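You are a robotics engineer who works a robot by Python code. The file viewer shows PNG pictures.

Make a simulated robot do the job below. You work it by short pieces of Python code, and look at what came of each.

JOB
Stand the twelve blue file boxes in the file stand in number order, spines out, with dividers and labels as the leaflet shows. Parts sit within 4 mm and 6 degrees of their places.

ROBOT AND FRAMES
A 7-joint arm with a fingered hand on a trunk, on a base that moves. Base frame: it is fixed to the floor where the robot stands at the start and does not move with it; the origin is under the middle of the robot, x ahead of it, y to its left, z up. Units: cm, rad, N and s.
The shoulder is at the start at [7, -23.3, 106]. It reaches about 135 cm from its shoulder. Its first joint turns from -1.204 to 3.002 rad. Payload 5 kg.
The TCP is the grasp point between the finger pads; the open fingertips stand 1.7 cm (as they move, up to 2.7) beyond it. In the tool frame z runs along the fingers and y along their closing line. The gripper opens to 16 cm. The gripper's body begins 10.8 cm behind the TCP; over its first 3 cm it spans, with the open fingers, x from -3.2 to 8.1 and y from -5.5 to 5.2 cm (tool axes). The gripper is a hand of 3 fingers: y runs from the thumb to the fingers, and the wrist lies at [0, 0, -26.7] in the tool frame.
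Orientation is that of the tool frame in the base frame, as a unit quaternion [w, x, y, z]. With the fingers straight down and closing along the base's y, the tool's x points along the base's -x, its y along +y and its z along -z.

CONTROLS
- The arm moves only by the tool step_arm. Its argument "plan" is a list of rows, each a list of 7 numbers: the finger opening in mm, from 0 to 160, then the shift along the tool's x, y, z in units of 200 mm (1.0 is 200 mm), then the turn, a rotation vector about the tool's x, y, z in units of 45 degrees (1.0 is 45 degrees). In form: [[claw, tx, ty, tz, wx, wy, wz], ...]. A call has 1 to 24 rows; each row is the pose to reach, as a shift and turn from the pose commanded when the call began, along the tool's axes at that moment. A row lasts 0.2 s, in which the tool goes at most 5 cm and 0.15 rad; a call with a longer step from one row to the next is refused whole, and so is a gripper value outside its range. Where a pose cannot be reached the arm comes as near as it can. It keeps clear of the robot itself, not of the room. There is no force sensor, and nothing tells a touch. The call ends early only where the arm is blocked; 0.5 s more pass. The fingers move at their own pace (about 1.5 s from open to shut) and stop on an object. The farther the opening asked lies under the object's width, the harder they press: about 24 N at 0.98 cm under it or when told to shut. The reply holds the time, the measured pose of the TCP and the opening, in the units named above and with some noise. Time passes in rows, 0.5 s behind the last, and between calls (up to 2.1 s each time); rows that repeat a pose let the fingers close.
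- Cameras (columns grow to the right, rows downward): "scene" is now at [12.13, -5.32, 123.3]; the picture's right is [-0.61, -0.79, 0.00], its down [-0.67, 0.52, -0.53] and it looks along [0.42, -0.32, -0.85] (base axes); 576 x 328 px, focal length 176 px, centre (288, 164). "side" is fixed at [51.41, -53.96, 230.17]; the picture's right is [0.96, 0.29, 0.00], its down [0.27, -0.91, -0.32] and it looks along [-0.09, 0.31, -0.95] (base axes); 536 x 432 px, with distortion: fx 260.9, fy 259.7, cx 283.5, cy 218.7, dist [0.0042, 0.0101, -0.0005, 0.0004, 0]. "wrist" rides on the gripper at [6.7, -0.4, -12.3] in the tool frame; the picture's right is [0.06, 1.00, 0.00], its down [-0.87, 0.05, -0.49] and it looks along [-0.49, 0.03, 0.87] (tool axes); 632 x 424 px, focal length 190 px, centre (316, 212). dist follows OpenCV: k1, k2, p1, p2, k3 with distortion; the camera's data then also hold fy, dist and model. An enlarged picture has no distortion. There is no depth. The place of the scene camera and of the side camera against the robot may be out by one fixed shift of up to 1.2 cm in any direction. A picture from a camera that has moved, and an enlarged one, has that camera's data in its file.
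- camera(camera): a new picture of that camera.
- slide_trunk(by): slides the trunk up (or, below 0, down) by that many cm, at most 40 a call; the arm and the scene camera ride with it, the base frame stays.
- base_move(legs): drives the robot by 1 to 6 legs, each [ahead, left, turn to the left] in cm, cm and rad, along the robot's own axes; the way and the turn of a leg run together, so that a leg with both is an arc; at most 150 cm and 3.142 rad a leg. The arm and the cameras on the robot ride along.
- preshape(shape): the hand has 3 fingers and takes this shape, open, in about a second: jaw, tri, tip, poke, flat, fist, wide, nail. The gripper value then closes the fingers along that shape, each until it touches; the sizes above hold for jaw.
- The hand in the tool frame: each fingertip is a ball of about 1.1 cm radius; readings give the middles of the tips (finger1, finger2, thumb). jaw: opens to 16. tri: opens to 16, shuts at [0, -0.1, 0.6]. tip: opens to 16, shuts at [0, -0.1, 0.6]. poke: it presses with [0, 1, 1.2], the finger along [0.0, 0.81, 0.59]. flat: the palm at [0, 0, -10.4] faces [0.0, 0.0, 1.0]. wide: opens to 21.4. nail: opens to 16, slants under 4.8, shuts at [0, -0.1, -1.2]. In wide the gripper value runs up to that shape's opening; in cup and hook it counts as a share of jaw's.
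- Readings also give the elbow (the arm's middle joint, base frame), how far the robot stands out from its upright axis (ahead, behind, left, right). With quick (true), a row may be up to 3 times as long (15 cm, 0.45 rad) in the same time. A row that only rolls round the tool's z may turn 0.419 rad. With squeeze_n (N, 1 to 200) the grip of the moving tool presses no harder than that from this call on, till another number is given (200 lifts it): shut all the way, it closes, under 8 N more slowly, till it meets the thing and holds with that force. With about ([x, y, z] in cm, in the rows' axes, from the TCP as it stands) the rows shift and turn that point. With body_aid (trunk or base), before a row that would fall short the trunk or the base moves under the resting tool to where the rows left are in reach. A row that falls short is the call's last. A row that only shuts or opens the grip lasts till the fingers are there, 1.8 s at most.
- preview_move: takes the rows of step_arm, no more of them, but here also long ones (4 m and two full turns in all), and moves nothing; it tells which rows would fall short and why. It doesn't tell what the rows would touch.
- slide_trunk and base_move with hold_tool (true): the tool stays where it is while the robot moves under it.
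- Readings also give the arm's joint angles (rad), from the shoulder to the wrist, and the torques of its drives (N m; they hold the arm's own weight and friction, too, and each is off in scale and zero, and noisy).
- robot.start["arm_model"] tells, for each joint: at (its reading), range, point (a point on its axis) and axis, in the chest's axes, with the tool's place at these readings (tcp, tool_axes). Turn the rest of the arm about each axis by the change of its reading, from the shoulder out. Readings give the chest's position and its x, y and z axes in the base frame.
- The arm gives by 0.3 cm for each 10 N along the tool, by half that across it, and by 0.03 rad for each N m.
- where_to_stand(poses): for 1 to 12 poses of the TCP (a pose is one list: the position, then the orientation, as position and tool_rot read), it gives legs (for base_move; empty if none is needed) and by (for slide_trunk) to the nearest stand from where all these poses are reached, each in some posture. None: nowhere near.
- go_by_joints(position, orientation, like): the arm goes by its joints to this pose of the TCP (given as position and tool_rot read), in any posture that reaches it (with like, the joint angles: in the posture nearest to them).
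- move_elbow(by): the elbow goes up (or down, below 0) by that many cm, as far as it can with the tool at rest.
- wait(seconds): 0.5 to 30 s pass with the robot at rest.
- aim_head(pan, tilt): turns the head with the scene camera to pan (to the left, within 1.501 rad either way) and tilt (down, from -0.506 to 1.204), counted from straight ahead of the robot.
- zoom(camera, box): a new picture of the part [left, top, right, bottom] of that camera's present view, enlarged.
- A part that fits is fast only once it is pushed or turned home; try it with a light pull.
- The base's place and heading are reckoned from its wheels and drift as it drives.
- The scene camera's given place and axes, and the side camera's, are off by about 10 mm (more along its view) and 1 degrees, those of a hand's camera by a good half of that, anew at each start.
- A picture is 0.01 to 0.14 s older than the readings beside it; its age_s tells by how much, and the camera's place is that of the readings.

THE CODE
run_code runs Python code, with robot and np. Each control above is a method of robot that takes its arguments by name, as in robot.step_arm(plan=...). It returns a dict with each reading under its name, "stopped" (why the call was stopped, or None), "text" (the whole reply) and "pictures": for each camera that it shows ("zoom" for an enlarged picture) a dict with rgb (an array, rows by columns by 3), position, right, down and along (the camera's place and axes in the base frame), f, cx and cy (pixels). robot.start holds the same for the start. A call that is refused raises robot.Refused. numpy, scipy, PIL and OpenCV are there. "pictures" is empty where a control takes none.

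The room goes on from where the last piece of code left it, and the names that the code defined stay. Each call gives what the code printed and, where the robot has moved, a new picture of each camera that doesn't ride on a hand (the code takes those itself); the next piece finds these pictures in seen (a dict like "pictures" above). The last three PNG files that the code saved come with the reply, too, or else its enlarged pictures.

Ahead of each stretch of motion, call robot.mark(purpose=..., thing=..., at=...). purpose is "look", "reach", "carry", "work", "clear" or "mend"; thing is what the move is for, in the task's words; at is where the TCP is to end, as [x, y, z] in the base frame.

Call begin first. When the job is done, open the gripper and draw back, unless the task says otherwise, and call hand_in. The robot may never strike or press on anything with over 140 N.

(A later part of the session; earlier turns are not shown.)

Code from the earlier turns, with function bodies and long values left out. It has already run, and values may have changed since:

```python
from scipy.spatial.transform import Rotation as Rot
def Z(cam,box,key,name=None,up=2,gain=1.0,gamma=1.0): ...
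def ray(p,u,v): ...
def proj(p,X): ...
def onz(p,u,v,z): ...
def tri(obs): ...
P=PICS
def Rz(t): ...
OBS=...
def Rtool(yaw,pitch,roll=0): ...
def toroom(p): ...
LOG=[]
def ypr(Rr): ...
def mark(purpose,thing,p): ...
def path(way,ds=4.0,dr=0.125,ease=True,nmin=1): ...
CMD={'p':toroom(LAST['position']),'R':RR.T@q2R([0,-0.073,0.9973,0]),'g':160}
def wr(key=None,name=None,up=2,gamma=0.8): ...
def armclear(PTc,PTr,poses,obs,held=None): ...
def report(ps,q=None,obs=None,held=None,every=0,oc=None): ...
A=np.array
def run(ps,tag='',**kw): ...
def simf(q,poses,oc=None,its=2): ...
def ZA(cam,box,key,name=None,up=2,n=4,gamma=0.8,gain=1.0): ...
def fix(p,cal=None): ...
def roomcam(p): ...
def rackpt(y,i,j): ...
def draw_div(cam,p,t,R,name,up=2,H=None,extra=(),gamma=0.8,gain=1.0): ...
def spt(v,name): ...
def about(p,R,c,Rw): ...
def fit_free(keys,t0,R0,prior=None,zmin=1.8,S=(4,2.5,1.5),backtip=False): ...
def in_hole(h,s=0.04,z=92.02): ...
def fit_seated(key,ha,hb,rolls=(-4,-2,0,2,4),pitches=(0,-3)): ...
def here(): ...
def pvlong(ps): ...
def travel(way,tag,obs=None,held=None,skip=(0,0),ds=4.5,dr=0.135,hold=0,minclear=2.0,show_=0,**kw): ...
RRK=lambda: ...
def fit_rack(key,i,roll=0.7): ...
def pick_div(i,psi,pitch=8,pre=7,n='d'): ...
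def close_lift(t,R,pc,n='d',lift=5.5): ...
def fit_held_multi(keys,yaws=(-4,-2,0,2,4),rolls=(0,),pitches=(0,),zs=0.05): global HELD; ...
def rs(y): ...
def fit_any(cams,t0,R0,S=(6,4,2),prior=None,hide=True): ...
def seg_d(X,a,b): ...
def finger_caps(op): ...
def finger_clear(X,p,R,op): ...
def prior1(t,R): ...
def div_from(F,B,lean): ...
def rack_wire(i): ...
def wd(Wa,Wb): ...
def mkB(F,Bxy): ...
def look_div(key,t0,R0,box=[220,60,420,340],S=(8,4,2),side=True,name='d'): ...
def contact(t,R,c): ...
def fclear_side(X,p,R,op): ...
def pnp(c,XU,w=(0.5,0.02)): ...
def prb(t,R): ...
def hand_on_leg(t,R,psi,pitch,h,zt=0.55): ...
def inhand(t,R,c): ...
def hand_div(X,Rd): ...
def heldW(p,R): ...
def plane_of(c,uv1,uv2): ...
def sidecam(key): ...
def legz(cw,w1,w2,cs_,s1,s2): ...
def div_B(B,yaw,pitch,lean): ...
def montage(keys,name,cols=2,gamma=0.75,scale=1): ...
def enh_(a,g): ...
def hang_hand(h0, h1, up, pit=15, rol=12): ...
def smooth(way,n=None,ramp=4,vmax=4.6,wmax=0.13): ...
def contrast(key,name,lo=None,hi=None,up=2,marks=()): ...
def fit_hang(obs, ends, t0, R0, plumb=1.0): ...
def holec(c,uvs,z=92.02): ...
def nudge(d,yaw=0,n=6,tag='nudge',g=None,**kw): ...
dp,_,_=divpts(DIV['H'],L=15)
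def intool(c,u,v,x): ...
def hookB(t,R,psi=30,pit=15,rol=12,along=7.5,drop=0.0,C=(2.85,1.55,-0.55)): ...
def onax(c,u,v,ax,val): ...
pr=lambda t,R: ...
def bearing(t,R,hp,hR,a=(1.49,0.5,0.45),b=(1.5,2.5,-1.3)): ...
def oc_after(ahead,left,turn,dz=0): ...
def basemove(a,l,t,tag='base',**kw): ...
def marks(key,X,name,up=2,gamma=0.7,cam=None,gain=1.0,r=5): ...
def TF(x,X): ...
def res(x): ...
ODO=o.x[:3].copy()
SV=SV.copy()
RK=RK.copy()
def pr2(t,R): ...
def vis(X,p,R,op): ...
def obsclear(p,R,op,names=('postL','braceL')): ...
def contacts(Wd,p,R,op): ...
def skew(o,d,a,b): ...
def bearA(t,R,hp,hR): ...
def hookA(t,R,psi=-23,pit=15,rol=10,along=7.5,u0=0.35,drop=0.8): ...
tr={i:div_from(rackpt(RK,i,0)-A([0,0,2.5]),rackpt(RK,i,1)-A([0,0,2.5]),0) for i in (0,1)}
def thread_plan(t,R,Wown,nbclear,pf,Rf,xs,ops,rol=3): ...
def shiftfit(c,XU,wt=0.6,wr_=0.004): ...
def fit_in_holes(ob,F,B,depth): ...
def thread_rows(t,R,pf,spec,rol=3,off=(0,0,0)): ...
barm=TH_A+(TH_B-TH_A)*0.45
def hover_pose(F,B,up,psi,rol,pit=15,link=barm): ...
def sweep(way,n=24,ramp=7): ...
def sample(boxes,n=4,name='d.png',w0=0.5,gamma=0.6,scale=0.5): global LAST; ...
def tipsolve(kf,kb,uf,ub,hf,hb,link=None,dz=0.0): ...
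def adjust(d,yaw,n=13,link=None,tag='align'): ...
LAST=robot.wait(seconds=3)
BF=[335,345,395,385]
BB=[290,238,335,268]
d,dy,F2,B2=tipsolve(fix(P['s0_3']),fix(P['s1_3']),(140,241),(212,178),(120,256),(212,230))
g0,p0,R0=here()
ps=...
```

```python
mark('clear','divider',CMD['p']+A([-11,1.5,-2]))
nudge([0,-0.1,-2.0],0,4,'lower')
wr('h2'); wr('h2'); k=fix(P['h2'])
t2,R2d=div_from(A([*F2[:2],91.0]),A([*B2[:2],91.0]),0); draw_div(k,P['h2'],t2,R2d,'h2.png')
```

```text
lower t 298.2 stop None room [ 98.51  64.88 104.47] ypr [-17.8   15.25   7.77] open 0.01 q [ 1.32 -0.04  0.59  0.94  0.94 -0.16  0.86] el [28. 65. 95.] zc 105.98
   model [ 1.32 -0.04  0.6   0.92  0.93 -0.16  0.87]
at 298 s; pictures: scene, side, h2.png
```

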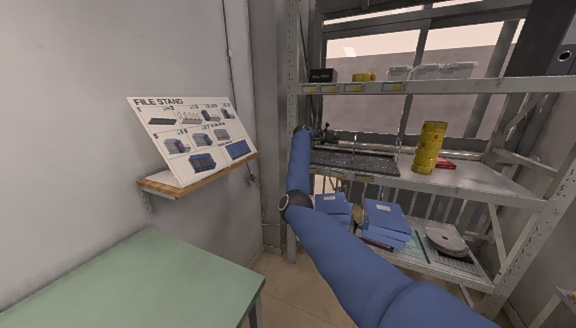

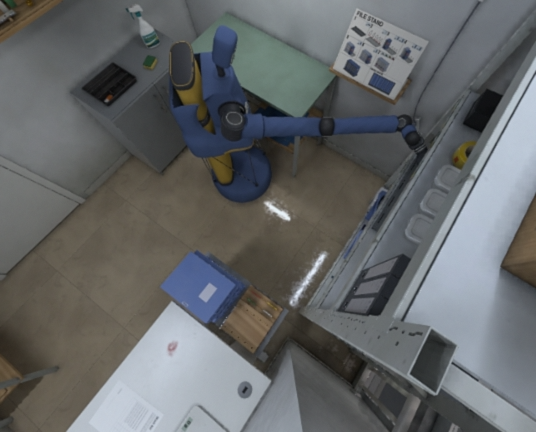

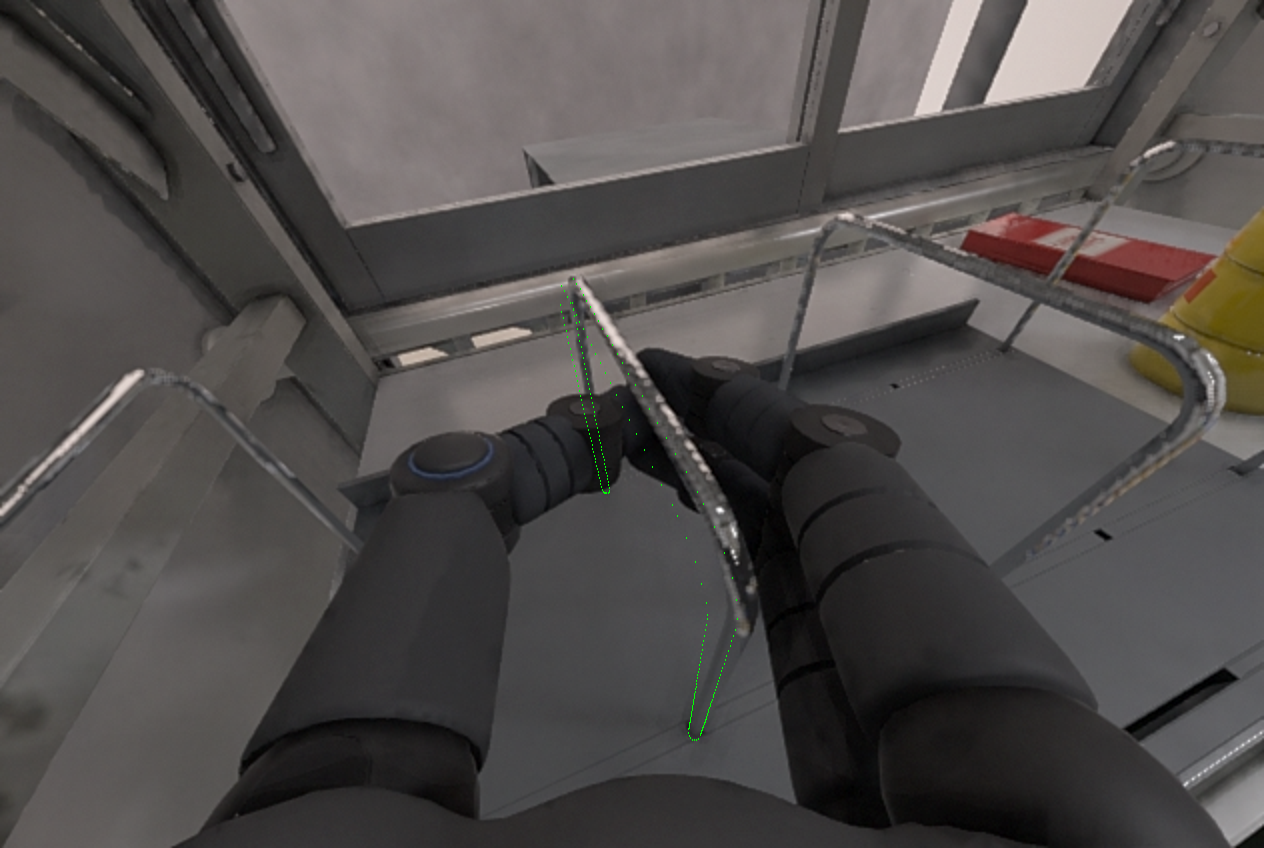

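```python
t2,R2d=div_from(A([*F2[:2],91.0]),A([*B2[:2],91.0]),2.0); W2=t2+dp@R2d.T
OBS['d2']=([90.6,64.8,91],[106.4,66.4,108.2])
def out_rows(W,hp,R,xs=(-0.6,-2.2,-4.6,-7.5,-10.8),op=3.2):
    g0,p0,R0=here(); rows=[]; y0=0
    for n,x in enumerate(xs):
        ys=np.arange(-1.5,2.5,0.1); o_=(0.0,1.5,op,op,op)[n]
        cl=[min(finger_clear(W,hp+A([x+dx,y,0]),R,o_)-0.3 for dx in (0,0.8,-0.8))-0.25*abs(y-y0) for y in ys]; y0=ys[int(np.argmax(cl))]
        rows.append((op*10,p0+A([x,y0,0]),R0)); print(x,round(y0,1),round(finger_clear(W,hp+A([x,y0,0]),R,o_)-0.3,2),end='; ')
    print(); return rows
out=out_rows(W2,k['hp'],k['hR'])
pre=A([47.3,-44.0,71.7]); Rpre=Rtool(-119,15,3)
way=[out[-1],(32,out[-1][1]+A([-6,-2,0.5]),Rtool(-19,15,7)),(30,A([73,44,105]),Rtool(-32,15,5)),(26,A([64,8,95]),Rtool(-62,15,3)),(26,A([54,-25,79]),Rtool(-103,15,3)),(26,pre,Rpre)]
d_=[way[0]]+path(way,ds=0.1,dr=0.0028,ease=False)
ps,qk=sweep(way,21,4); 
O=dict(OBS); O['rack']=([45.9,-66,57],[46.8,-49.8,74.2]); O['stack']=([8,-66,57],[41.9,-37,86])
report(out+ps,obs=O,every=4)
for n in ('d1','d3','postL','mid','stack'): print(n,round(armclear(*simf(LAST['joint angles'],ps)[2:],ps,{n:O[n]})[2][0],1))
```

```text
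-0.6 -0.8 1.26; -2.2 -0.3 1.78; -4.6 -0.3 2.03; -7.5 0.4 1.11; -10.8 1.2 2.21; 
sweep: max step 7.7 0.137
rows 26 q_end [0.75 0.68 1.49 1.15 1.22 0.32 1.14] minmarg [1.66 0.16 1.08 0.53 0.2  1.68 1.86] err 0.015 body 6.7 arm 6.6 green hand -1.9 d2 [0, 1]
    [ 98.  64. 105.] [-18.  15.   8.] [ 1.31 -0.04  0.6   0.97  0.93 -0.18  0.85] [28. 65. 94.]
    [ 88.  66. 105.] [-18.  15.   8.] [ 1.19 -0.18  0.53  1.27  1.03 -0.23  0.72] [21. 69. 88.]
    [ 77.  57. 105.] [-25.  15.   6.] [ 1.08 -0.24  0.45  1.61  1.19 -0.23  0.51] [17. 70. 83.]
    [ 69.  28. 102.] [-45.  15.   4.] [ 0.97 -0.09  0.56  1.94  1.26 -0.19  0.32] [21. 62. 77.]
    [62.  1. 92.] [-71.  15.   3.] [ 0.84  0.11  0.83  1.93  1.23 -0.1   0.48] [26. 50. 70.]
    [ 54. -24.  79.] [-102.   15.    3.] [0.78 0.37 1.19 1.58 1.24 0.15 0.87] [31. 35. 70.]
    [ 47. -44.  72.] [-119.   15.    3.] [0.75 0.68 1.48 1.16 1.22 0.31 1.14] [35. 19. 76.]
d1 10.1
d3 10.1
postL 10.8
mid 10.8
stack 1.2
at 298 s; pictures: none, as the robot has not moved
```

```python
pre=A([47.7,-44.0,71.7]); way[-1]=(26,pre,Rpre)
ps,qk=sweep(way,21,4)
ok=run(out,'out')
mark('reach','divider',pre)
ok=ok and run(ps,'to rack',quick=qk)
wr('i0'); wr('i0'); k=fix(P['i0']); draw_div(k,P['i0'],*tr[0],'i0.png')
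ZA('wrist',[165,95,400,275],'i1',None,n=3)
print(marks('i1',[rackpt(RK,i,j) for i,j in [(0,0),(1,0),(2,0),(1,1),(2,1),(3,1),(4,1)]],'i1.png'))
Z('side',[195,270,265,345],'g1s','g1s.png')
```

```text
sweep: max step 7.7 0.137
out t 301.8 stop None room [ 87.89  66.29 104.54] ypr [-17.83  15.19   7.8 ] open 3.2 q [ 1.2  -0.18  0.52  1.27  1.04 -0.23  0.72] el [21. 69. 89.] zc 105.93
   model [ 1.19 -0.18  0.53  1.27  1.03 -0.23  0.72]
to rack t 303.6 stop stopped in row 5: the arm was blocked; the commanded pose is now the measured one room [ 80.83  62.48 105.63] ypr [-20.22  14.35   7.38] open 3.14 q [ 1.12 -0.23  0.46  1.49  1.13 -0.25  0.6 ] el [18. 70. 85.] zc 105.97
!! time_s: 303.6
position: [96.18, 34.44, 105.63]
tool_rot: [0.163, 0.728, -0.306, 0.591]
opening: 3.14
shape: jaw
fingertips: [[1.38, 2.58, 0.59], [-1.51, 2.64, 0.56], [0.01, -2.73, 0.54]]
joint angles: [1.117, -0.229, 0.456, 1.494, 1.129, -0.253, 0.599]
joint torques: [42.72, -0.93, -18.22, 8.22, -1.93, -0.25, 0.11]
elbow: [38.58, 61.24, 84.86]
joints allow a turn about the tool's z of: [2.443, -3.665]
trunk travel left (down, up): [-45.0, 49.0]
robot x, y, heading: [-19.21, 46.92, 0.446]
stands out: [103.9, 28.0, 28.0, 64.7]
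chest position: [-18.5, 47.15, 105.97]
chest axes: [[0.9023, 0.4311, -0.0053], [-0.4311, 0.9023, 0.0024], [0.0059, 0.0001, 1.0]]
head pan, tilt: [-0.351, 0.349]
stopped in row 5: the arm was blocked; the commanded pose is now the measured one
   model [0.76 0.69 1.48 1.14 1.22 0.33 1.15]
[(3163.1, 968.8), (2962.5, 882.6), (2788.2, 807.8), (3061.0, 784.3), (2891.1, 720.0), (2740.9, 663.2), (2607.3, 612.6)]
at 304 s; pictures: scene, side, i0.png, i1.png, g1s.png
```

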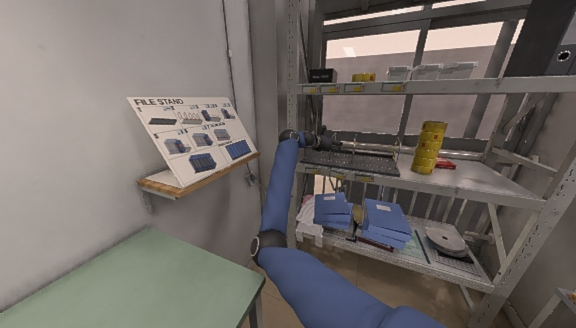

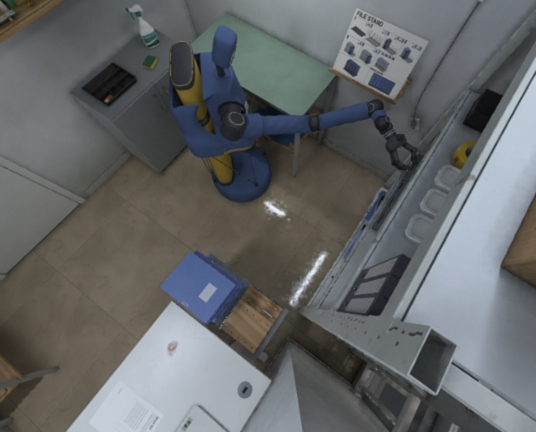

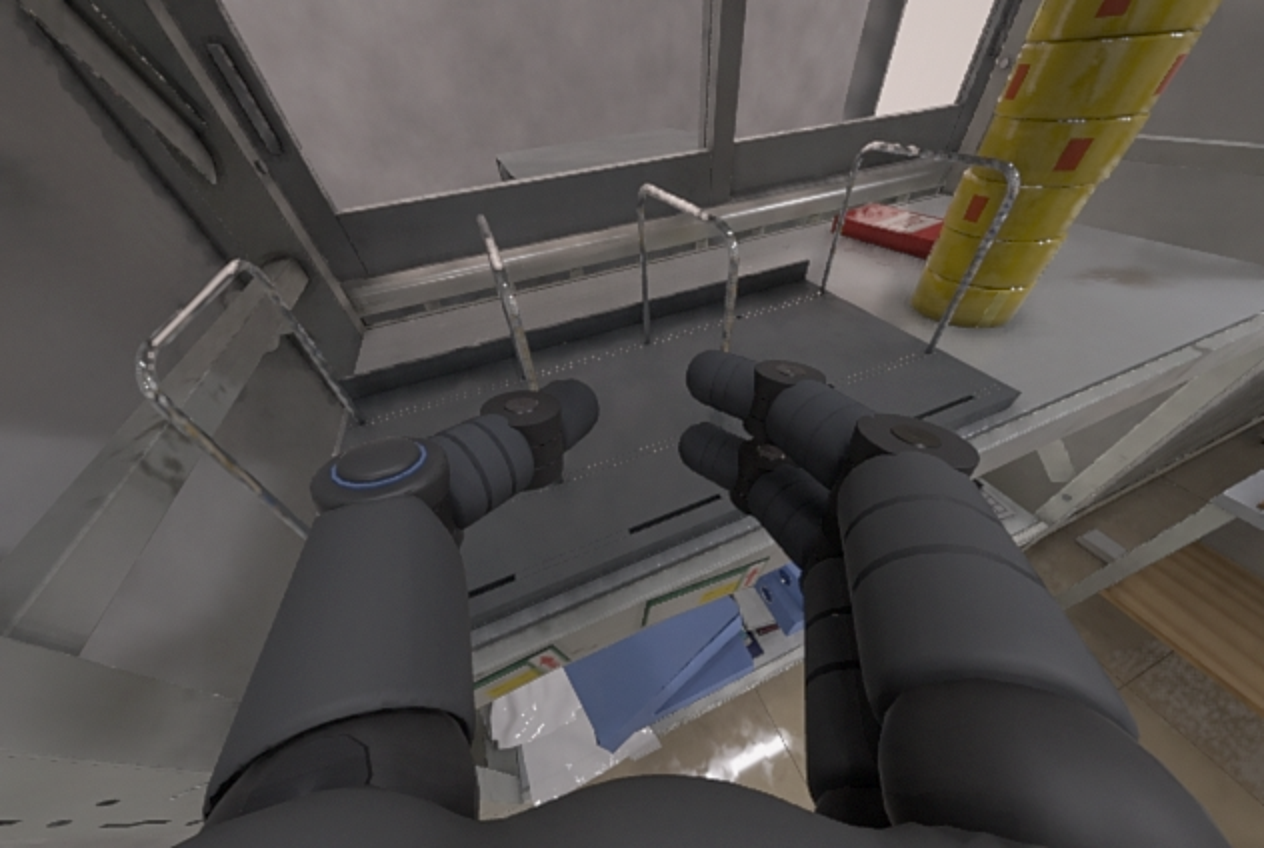

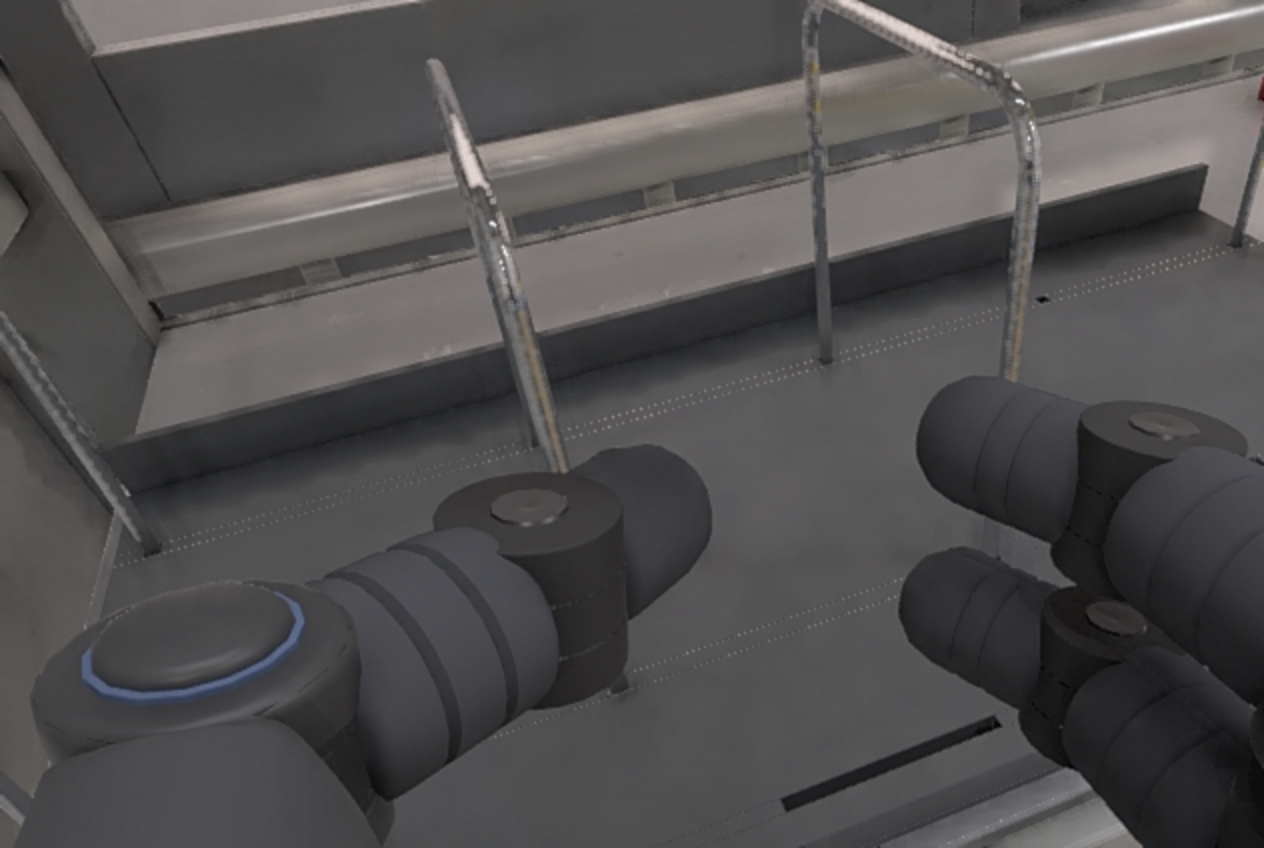

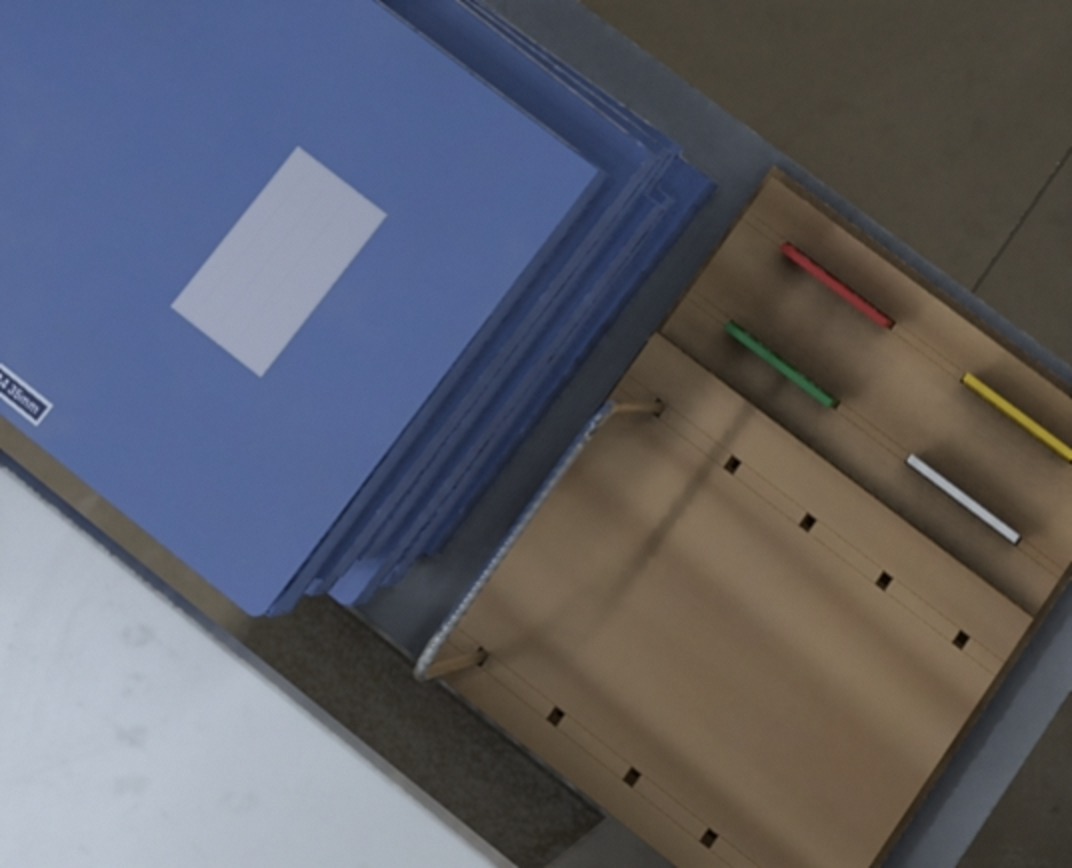

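```python
Z('side',[225,80,395,170],'j0','j0.png',gamma=0.7)
Z('scene',[190,190,390,328],'j1','j1.png',gamma=0.7)
for tag,r in LOG[-16:]:
    print(tag,np.round(r['joint angles'],2),np.round(r['joint torques'],1),np.round(r['chest axes'][2],4))
print([ (np.round(p,1),np.round(ypr(R),1)) for g,p,R in ps[:7]])
```

```text
wait [ 1.41 -0.12  0.89  1.06  0.41 -0.82  0.65] [ 46.3   2.  -16.5   8.1  -2.6   0.4  -0.2] [ 0.01 -0.    1.  ]
align [ 1.4  -0.12  0.92  1.04  0.38 -0.8   0.66] [ 48.4   2.6 -18.6   8.1  -2.6   0.7  -0. ] [ 0.01 -0.    1.  ]
down [ 1.38 -0.13  0.93  1.05  0.36 -0.81  0.66] [ 48.3   3.  -16.4   8.6  -2.3   0.4  -0.1] [ 0.01 -0.    1.  ]
uncover [ 1.32 -0.11  0.75  1.06  0.48 -0.69  0.54] [ 46.    2.7 -14.8   9.1  -2.2   0.3  -0.2] [ 0.01 -0.    1.  ]
nudge [ 1.33 -0.1   0.74  1.1   0.5  -0.73  0.52] [ 46.    4.1 -14.5   9.1  -2.3   0.4   0. ] [ 0.01 -0.    1.  ]
nudge [ 1.33 -0.1   0.74  1.1   0.5  -0.73  0.52] [ 46.1   2.5 -15.9   9.6  -2.3   0.4  -0.2] [ 0.01 -0.    1.  ]
to rack [ 0.78  0.18  0.94  1.91  1.18 -0.12  0.51] [ 27.1  24.  -14.    7.2  -2.5   0.4  -0.2] [ 0.01 -0.    1.  ]
to rack [0.81 0.7  1.48 1.1  1.16 0.36 1.12] [ 15.7  44.2 -15.2  10.2  -1.4   0.9  -0. ] [ 0.01 -0.01  1.  ]
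thread [0.69 0.88 1.6  0.92 1.03 0.28 1.12] [ 11.   60.  -14.8  12.7  -1.3   1.1  -0.2] [ 0.   -0.01  1.  ]
lift [0.77 0.91 1.51 0.96 1.06 0.26 1.04] [ 11.   53.5 -15.1   9.5  -1.8   1.   -0.2] [ 0.01 -0.01  1.  ]
carry [ 1.42 -0.02  0.58  0.81  1.02 -0.08  0.9 ] [ 47.7   2.5 -13.5  11.4  -2.3   0.8  -0.2] [ 0.01 -0.    1.  ]
align [ 1.37 -0.04  0.58  0.92  0.96 -0.17  0.84] [ 47.6   2.7 -13.9  10.8  -2.6   0.9  -0. ] [ 0.01 -0.    1.  ]
down [ 1.35 -0.04  0.59  0.93  0.95 -0.17  0.85] [ 47.6   3.2 -13.7  11.4  -2.4   0.8  -0.3] [ 0.01 -0.    1.  ]
lower [ 1.32 -0.04  0.59  0.94  0.94 -0.16  0.86] [ 46.4   3.8 -13.8  11.   -2.    0.6  -0.4] [ 0.01 -0.    1.  ]
out [ 1.2  -0.18  0.52  1.27  1.04 -0.23  0.72] [ 44.1   0.8 -13.3   9.5  -2.2   0.4  -0.2] [0.01 0.   1.  ]
to rack [ 1.12 -0.23  0.46  1.49  1.13 -0.25  0.6 ] [ 42.7  -0.9 -18.2   8.2  -1.9  -0.2   0.1] [0.01 0.   1.  ]
[(array([ 87.4,  66.1, 104.7]), array([-17.6,  15. ,   7.9])), (array([ 84.9,  65.5, 104.9]), array([-18.2,  15. ,   7.6])), (array([ 80.4,  63. , 105.1]), array([-20.4,  15. ,   6.8])), (array([ 77. ,  56.7, 105.1]), array([-24.8,  15.1,   6.1])), (array([ 74.6,  49.4, 105.1]), array([-28.9,  15. ,   5.5])), (array([ 72.4,  42.1, 104.9]), array([-33.6,  15. ,   4.9])), (array([ 70.4,  35. , 103.9]), array([-39.5,  15.1,   4.5]))]
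at 304 s; pictures: j0.png, j1.png
```

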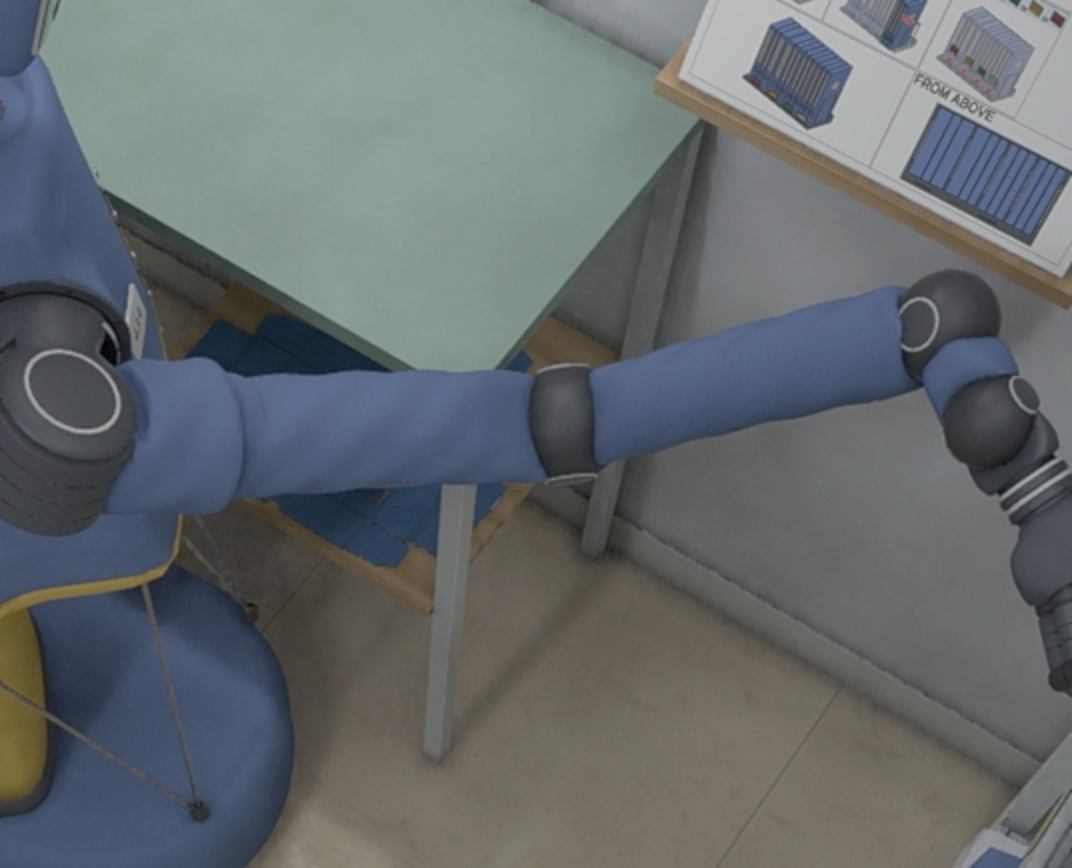

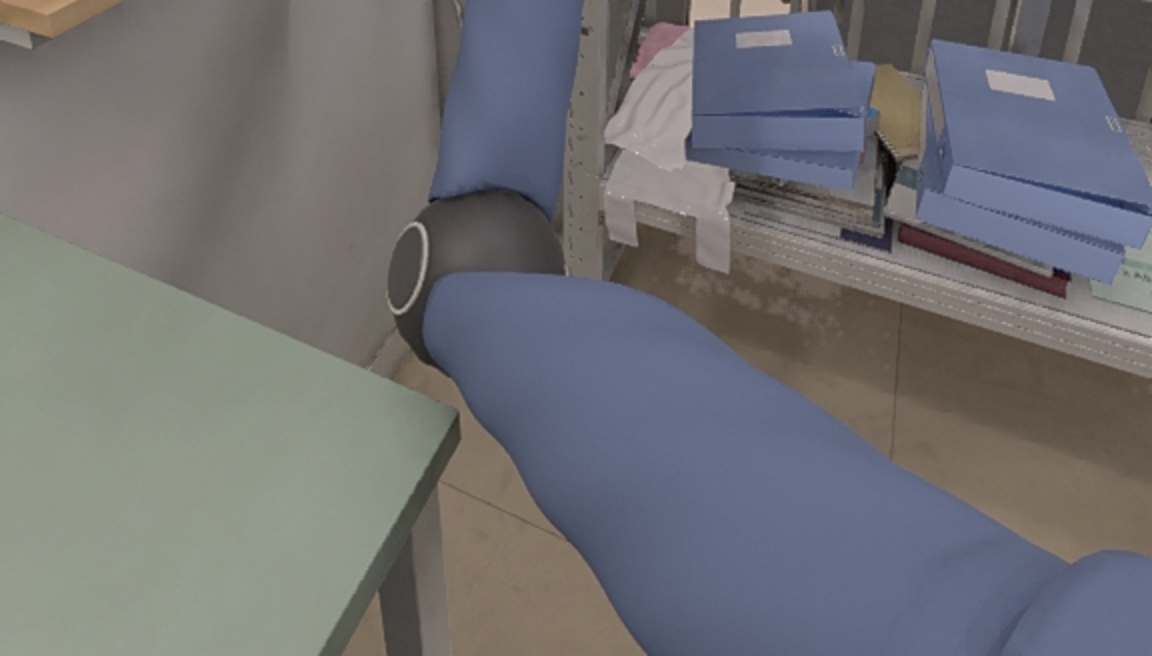

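```python
cs=roomcam(P['j1']); 
# head camera correction from the stand
ZA('scene',[298,135,410,180],'j2',None,n=2)
print(marks('j2',[spt(SV,n) for n in ('H10','H11','H20','H21','H30','H31','H40','H41','H50','H51','FL','FR')],'j2.png',cam=roomcam(P['j2']),gamma=0.6))
cside=sidecam('b4t')
o,d=ray(cside,767/2,461/2); o2=TF(ODO,o); d2=Rz(ODO[2])@d
o1,d1=ray(cs,459/2,410/2)
s,u,v=skew(o1,d1,o2,o2+d2); print('corner',o1+d1*s,o2+d2*u,np.linalg.norm(v))
Ct=(o1+d1*s+o2+d2*u)/2
q0=A([1.2,-0.18,0.52,1.27,1.04,-0.23,0.72]); Qs,Es,PTc,PTr=simf(q0,ps[:9])
for i in range(9): print(i+1,Qs[i].round(2),PTr[i,3].round(1),'corner to upper arm',seg_d(Ct[None],PTr[i,1],PTr[i,3]).round(1))
```

```text
[(68.6, 343.6), (129.7, 282.4), (313.7, 374.6), (352.3, 307.5), (550.1, 404.6), (564.8, 331.4), (769.7, 432.4), (760.6, 353.5), (1008.9, 462.6), (971.8, 377.3), (10.3, 378.4), (1066.9, 521.4)]
corner [ 8.78 64.75 89.12] [ 8.61 64.12 88.75] 0.7442798171127476
1 [ 1.19 -0.18  0.52  1.27  1.04 -0.24  0.72] [21.1 69.3 88.3] corner to upper arm [7.5]
2 [ 1.16 -0.2   0.5   1.35  1.07 -0.24  0.68] [19.6 69.8 87. ] corner to upper arm [6.]
3 [ 1.12 -0.24  0.46  1.48  1.13 -0.24  0.6 ] [17.3 70.4 84.9] corner to upper arm [3.9]
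4 [ 1.08 -0.23  0.45  1.61  1.19 -0.24  0.51] [16.7 69.7 82.7] corner to upper arm [4.3]
5 [ 1.04 -0.2   0.46  1.73  1.23 -0.25  0.43] [17.4 68.2 81. ] corner to upper arm [6.1]
6 [ 1.02 -0.17  0.48  1.82  1.25 -0.24  0.36] [18.6 66.6 79.8] corner to upper arm [8.]
7 [ 1.   -0.13  0.51  1.89  1.27 -0.21  0.33] [20.  64.6 78.5] corner to upper arm [10.1]
8 [ 0.97 -0.09  0.56  1.93  1.27 -0.19  0.32] [21.2 62.2 76.9] corner to upper arm [12.6]
9 [ 0.94 -0.04  0.62  1.96  1.25 -0.18  0.34] [22.4 59.5 75.1] corner to upper arm [15.3]
at 304 s; pictures: j2.png
```

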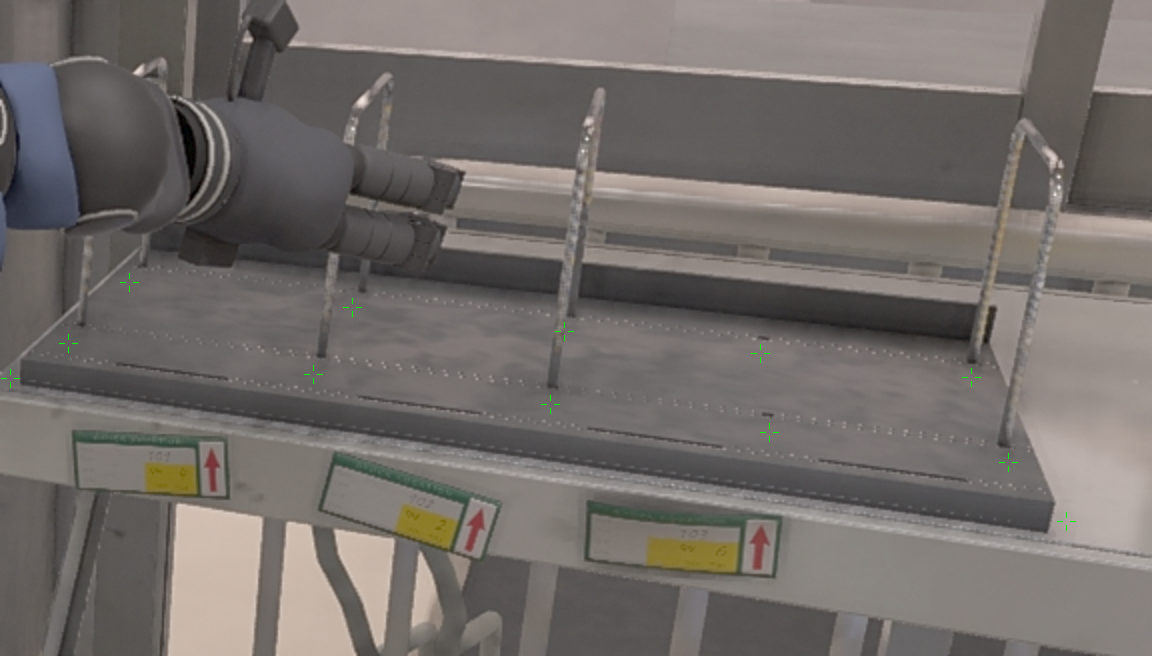

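```python
cs=roomcam(P['j2'])
XU=[(spt(SV,n),(u/2,v/2)) for n,(u,v) in [('H10',(81,324)),('H20',(322,356)),('H21',(363,291)),('H30',(553,386)),('H40',(768,414)),('H41',(764,338)),('H50',(1005,444)),('H51',(975,361)),('FL',(21,359)),('FR',(1053,501))]]
cs2,o=pnp(cs,XU,w=(1,0.02)); print(o.x.round(3),np.abs(o.fun[:-6]).max().round(1)); SCX=o.x.copy()
def scenecam(key,x=None):
    x=SCX if x is None else x; c=roomcam(P[key]); Rr=Rot.from_rotvec(x[3:]).as_matrix(); c['position']=A(c['position'])+x[:3]
    for k_ in('right','down','along'): c[k_]=Rr@A(c[k_])
    return c
def sidecam2(key):
    """overhead camera, corrected, in the frame after the base turn"""
    c=sidecam(key); c['position']=TF(ODO,c['position'])
    for k_ in('right','down','along'): c[k_]=Rz(ODO[2])@A(c[k_])
    return c
X,e=tri([(scenecam('j1'),459/2,410/2),(sidecam2('b4t'),767/2,461/2)]); print('corner',X,e)
print('foot',onz(sidecam2('j0'),436/2,758/2,0),onz(sidecam2('b4t'),745/2,700/2,0),'rear foot',onz(sidecam2('j0'),595/2,552/2,0))
print('edge pts',onz(sidecam2('b4t'),510/2,315/2,X[2]),onz(sidecam2('b4t'),915/2,268/2,X[2]),onz(scenecam('j1'),0,213/2,X[2]),onz(scenecam('j1'),315/2,655/2,X[2]))
# check of the overhead camera on the arm itself
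print('elbow',proj(sidecam2('j0'),toroom(LAST['elbow']))*2,'scene',proj(scenecam('j1'),toroom(LAST['elbow']))*2)
cs=sidecam2('j0'); print('ledge corner',[onz(cs,657/2,82/2,z).round(0) for z in (100,105,110,115,120)])
Xl,e=tri([(scenecam('j1'),50/2,8/2),(sidecam2('j0'),657/2,82/2)]); print(Xl,e)
```

```text
[-1.95 -2.11  0.49 -0.    0.01  0.02] 2.0
corner [ 7.91 64.65 87.08] [0.55, 0.55]
foot [ 6.27 69.03  0.  ] [ 6.08 69.66  0.  ] rear foot [  5.69 114.87   0.  ]
edge pts [-42.19  64.11  87.08] [  5.69 111.88  87.08] [  6.78 101.72  87.08] [-4.35 63.91 87.08]
elbow [[571.48 428.52]] scene [[461.71 270.47]]
ledge corner [array([  6., 100., 100.]), array([  9.,  95., 105.]), array([ 11.,  89., 110.]), array([ 13.,  84., 115.]), array([ 16.,  79., 120.])]
[  8.87  94.05 104.83] [0.49, 0.49]
at 304 s; pictures: none, as the robot has not moved
```

```python
OBS['green']=([-112,65,0],[8,126,87]); OBS['ledge']=([8,93,98],[60,125,106])
Ct=A([7.9,64.7,87.0])
g0,p0,R0=here(); print(g0,p0,ypr(R0)); g0=32
way=[(32,p0,R0),(32,p0+A([0.5,-9,1.0]),Rtool(-25,15,6)),(30,A([76,34,104]),Rtool(-40,15,5)),(26,A([66,4,94]),Rtool(-67,15,3)),(26,A([55,-25,79]),Rtool(-103,15,3)),(26,pre,Rpre)]
CMD['g']=32
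ps,qk=sweep(way,24,6)
O=dict(OBS); O['rack']=([45.9,-66,57],[46.8,-49.8,74.2]); O['stack']=([8,-66,57],[41.9,-37,86])
report(ps,obs=O,every=3)
Qs,Es,PTc,PTr=simf(LAST['joint angles'],ps); print([float(seg_d(Ct[None],PTr[i,1],PTr[i,3]).round(1)[0]) for i in range(12)])
for n in ('d2','d3','d5','tape','postL','mid','stack'): print(n,round(armclear(PTc,PTr,ps,{n:O[n]})[2][0],1),end='; ')
```

```text
26.0 [ 80.83  62.48 105.63] [-20.22  14.35   7.38]
sweep: max step 6.7 0.119
rows 24 q_end [0.76 0.69 1.49 1.13 1.22 0.33 1.15] minmarg [1.85 0.18 1.08 0.64 0.22 1.67 1.85] err 0.011 body 7.3 arm -1.1 green hand 1.6 stack [23, 0]
    [ 81.  62. 106.] [-20.  14.   7.] [ 1.12 -0.22  0.45  1.48  1.13 -0.26  0.61] [18. 70. 85.]
    [ 81.  54. 107.] [-25.  15.   6.] [ 1.12 -0.16  0.47  1.54  1.17 -0.28  0.54] [21. 68. 84.]
    [ 77.  36. 104.] [-38.  15.   5.] [ 1.04 -0.07  0.52  1.73  1.23 -0.24  0.44] [23. 63. 80.]
    [ 71.  18. 100.] [-54.  15.   4.] [ 0.96  0.03  0.64  1.85  1.25 -0.16  0.42] [26. 57. 76.]
    [65.  1. 93.] [-71.  15.   3.] [ 0.86  0.15  0.83  1.85  1.23 -0.09  0.52] [27. 49. 72.]
    [ 59. -15.  84.] [-91.  15.   3.] [0.8  0.29 1.05 1.69 1.24 0.06 0.75] [30. 40. 70.]
    [ 52. -32.  76.] [-109.   15.    3.] [0.77 0.49 1.3  1.4  1.24 0.21 0.99] [34. 29. 72.]
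    [ 48. -43.  72.] [-118.   15.    3.] [0.75 0.67 1.46 1.16 1.23 0.31 1.14] [35. 19. 76.]
[5.7, 6.2, 7.1, 8.5, 9.8, 11.0, 12.2, 14.0, 15.8, 17.8, 19.9, 22.1]
d2 6.7; d3 6.5; d5 12.6; tape 16.8; postL 16.3; mid 8.3; stack 1.6;
at 304 s; pictures: none, as the robot has not moved
```

```python
mark('reach','divider',pre)
ok=run(ps,'to rack',quick=qk)
wr('i0'); wr('i0'); k=fix(P['i0']); draw_div(k,P['i0'],*tr[0],'i0.png')
ZA('wrist',[165,95,400,275],'i1',None,n=3)
print(marks('i1',[rackpt(RK,i,j) for i,j in [(0,0),(1,0),(2,0),(1,1),(2,1),(3,1),(4,1)]],'i1.png'))
Z('side',[195,270,265,345],'g1s','g1s.png')
```

```text
to rack t 304.1 stop stopped in row 1: the arm was blocked; the commanded pose is now the measured one room [ 81.    62.25 105.56] ypr [-20.1   14.44   7.44] open 3.16 q [ 1.12 -0.23  0.46  1.49  1.13 -0.26  0.59] el [18. 70. 85.] zc 105.95
!! time_s: 304.1
position: [96.27, 34.17, 105.56]
tool_rot: [0.162, 0.729, -0.306, 0.591]
opening: 3.16
shape: jaw
fingertips: [[1.56, 2.59, 0.65], [-1.51, 2.64, 0.56], [0.01, -2.73, 0.54]]
joint angles: [1.121, -0.229, 0.463, 1.494, 1.126, -0.255, 0.595]
joint torques: [41.24, 1.93, -14.18, 6.47, -2.58, 0.26, -0.02]
elbow: [38.89, 61.36, 84.69]
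joints allow a turn about the tool's z of: [2.443, -3.665]
trunk travel left (down, up): [-45.0, 49.0]
robot x, y, heading: [-19.21, 46.94, 0.446]
stands out: [103.9, 28.0, 28.0, 65.0]
chest position: [-18.49, 47.16, 105.95]
chest axes: [[0.9022, 0.4312, -0.0054], [-0.4312, 0.9023, 0.0024], [0.0059, 0.0001, 1.0]]
head pan, tilt: [-0.351, 0.349]
stopped in row 1: the arm was blocked; the commanded pose is now the measured one
   model [0.76 0.69 1.49 1.13 1.22 0.33 1.15]
[(3176.4, 974.8), (2973.8, 887.7), (2797.9, 812.1), (3073.0, 788.4), (2901.5, 723.5), (2750.0, 666.3), (2615.3, 615.3)]
at 304 s; pictures: scene, side, i0.png, i1.png, g1s.png
```

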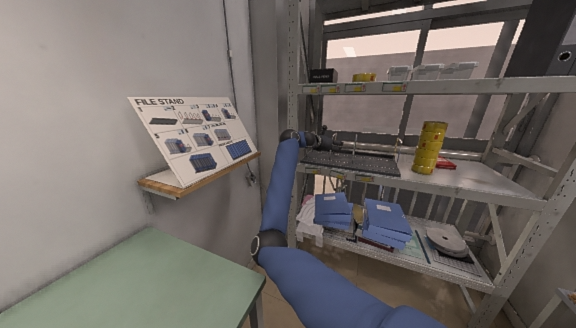

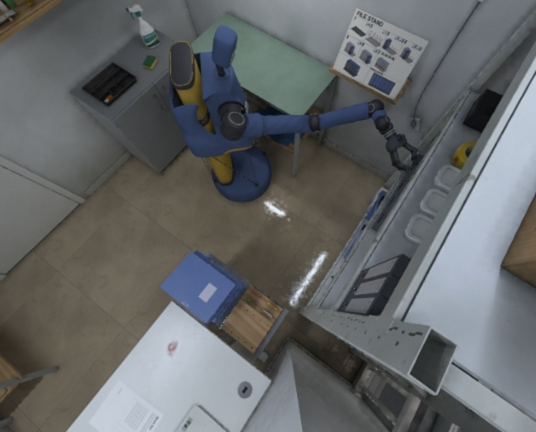

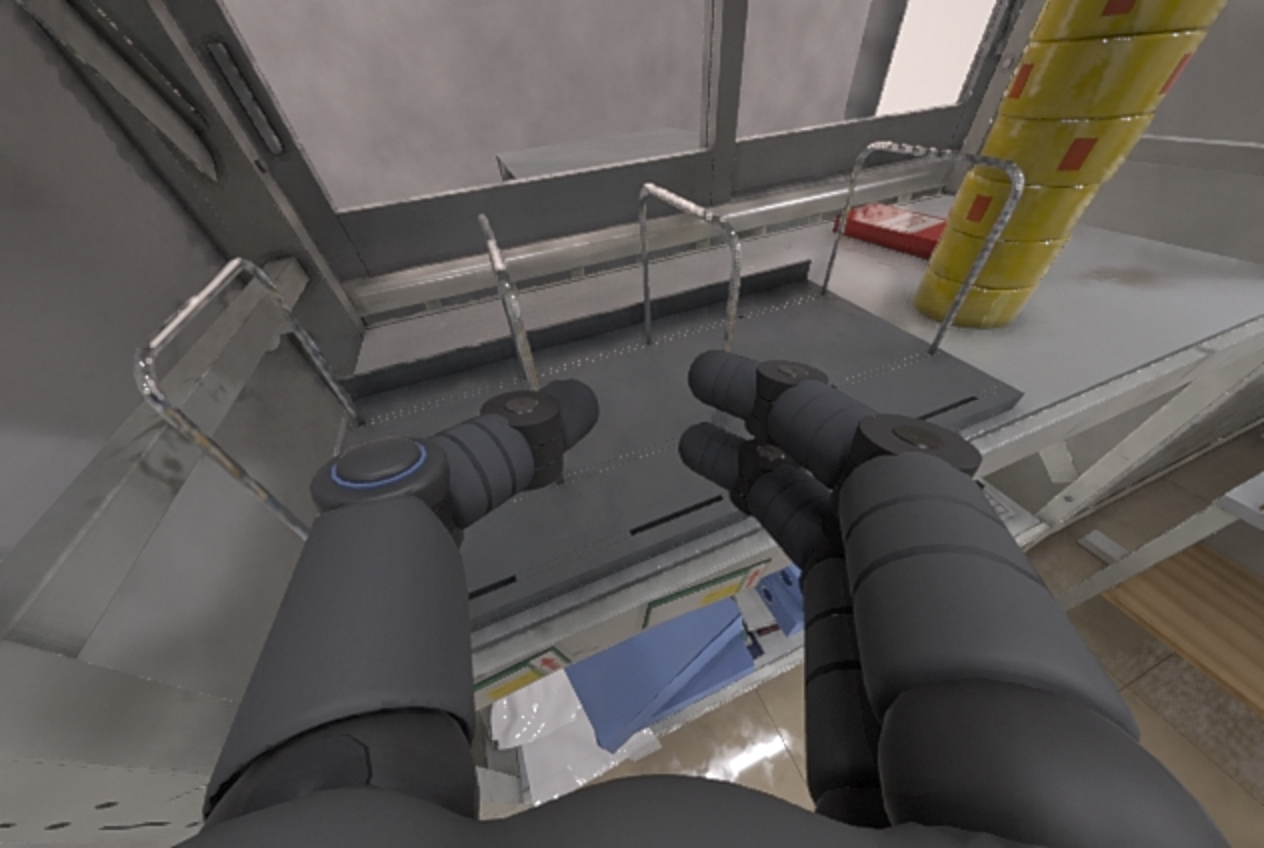

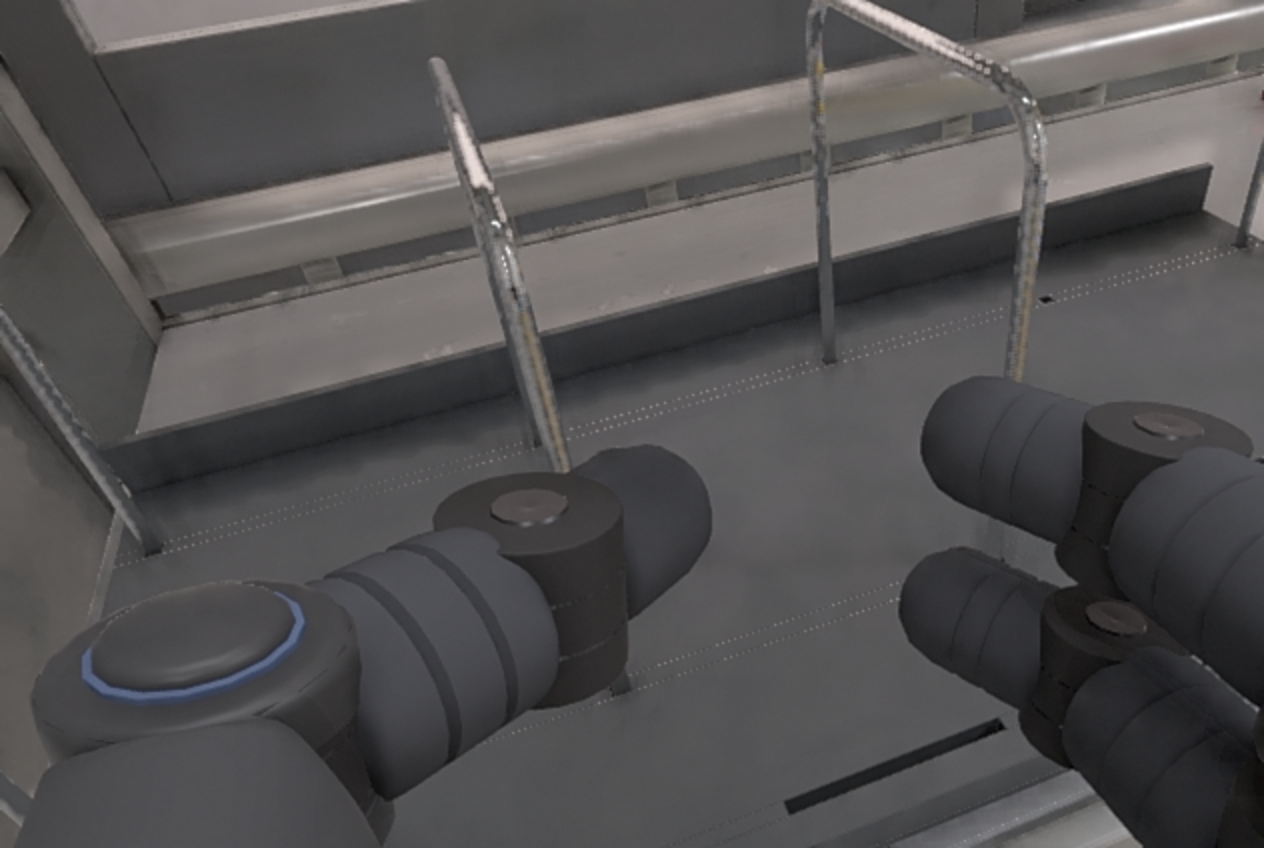

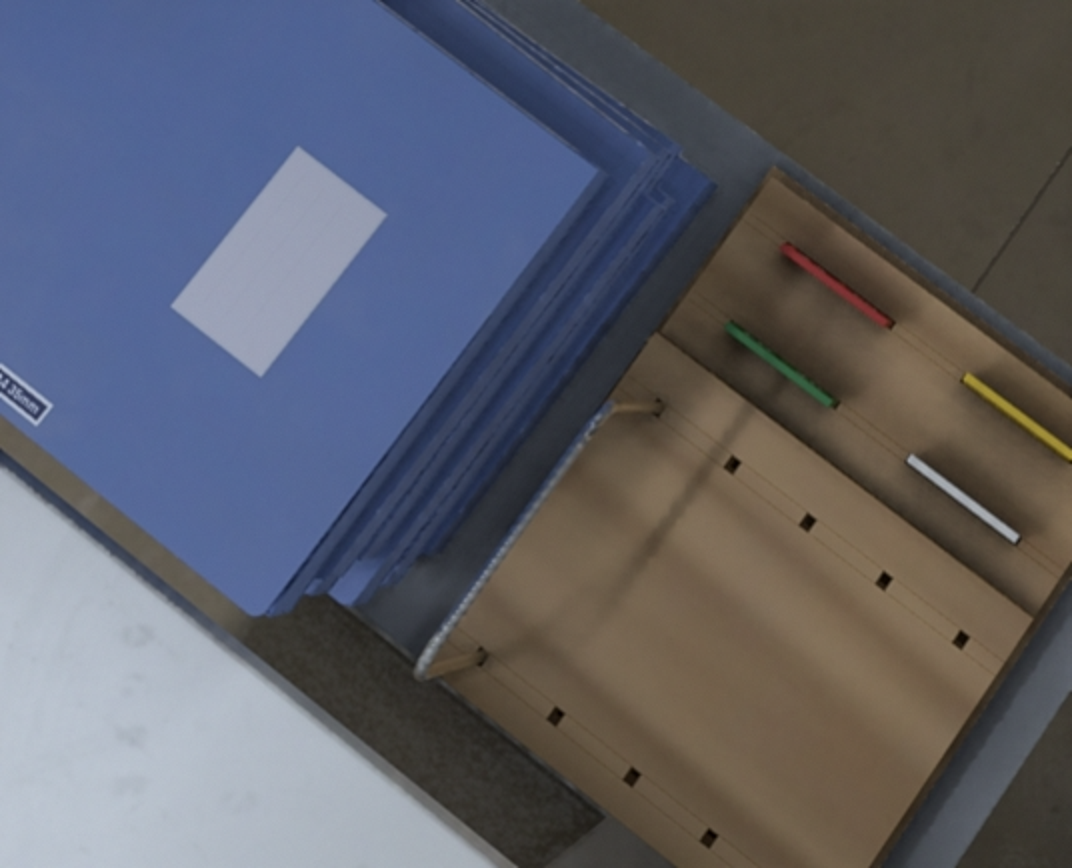

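```python
g0,p0,R0=here(); print(g0,p0,ypr(R0)); CMD['g']=32
def updist(ps,C=Ct):
    Qs,Es,PTc,PTr=simf(LAST['joint angles'],ps); return [float(seg_d(C[None],PTr[i,1],PTr[i,3]).round(2)[0]) for i in range(len(ps))]
for C in (Ct,A([7.2,67.3,83.5])):
    print('now',updist([(32,p0,R0)],C))
    for d in ([3,0,0],[0,-3,0],[0,0,3],[2,-1,2]):
        print(d,updist([(32,p0+A(d)*s,R0) for s in (0.33,0.66,1)],C))
```

```text
26.0 [ 81.    62.25 105.56] [-20.1   14.44   7.44]
now [5.68]
[3, 0, 0] [6.31, 7.04, 7.77]
[0, -3, 0] [5.83, 6.11, 6.43]
[0, 0, 3] [6.01, 6.46, 6.95]
[2, -1, 2] [6.36, 7.13, 7.92]
now [8.62]
[3, 0, 0] [9.3, 10.07, 10.85]
[0, -3, 0] [8.7, 8.89, 9.13]
[0, 0, 3] [9.07, 9.61, 10.18]
[2, -1, 2] [9.39, 10.24, 11.1]
at 304 s; pictures: none, as the robot has not moved
```

```python
mark('mend','divider',p0+A([2.5,-2,3]))
ok=run([(32,p0+A([2.5,-2,3])*s,R0) for s in (0.35,0.7,1.0)],'off')
print(LAST['joint torques'])
Z('scene',[190,190,390,328],'j1b','j1.png',gamma=0.7)
```

```text
off t 305.2 stop None room [ 83.53  60.1  108.48] ypr [-20.28  14.53   7.39] open 3.16 q [ 1.18 -0.19  0.48  1.45  1.12 -0.28  0.58] el [21. 69. 88.] zc 105.95
   model [ 1.17 -0.17  0.47  1.44  1.12 -0.29  0.6 ]
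[42.67, 2.31, -13.56, 7.35, -2.74, 0.57, -0.14]
at 305 s; pictures: scene, side, j1.png
```

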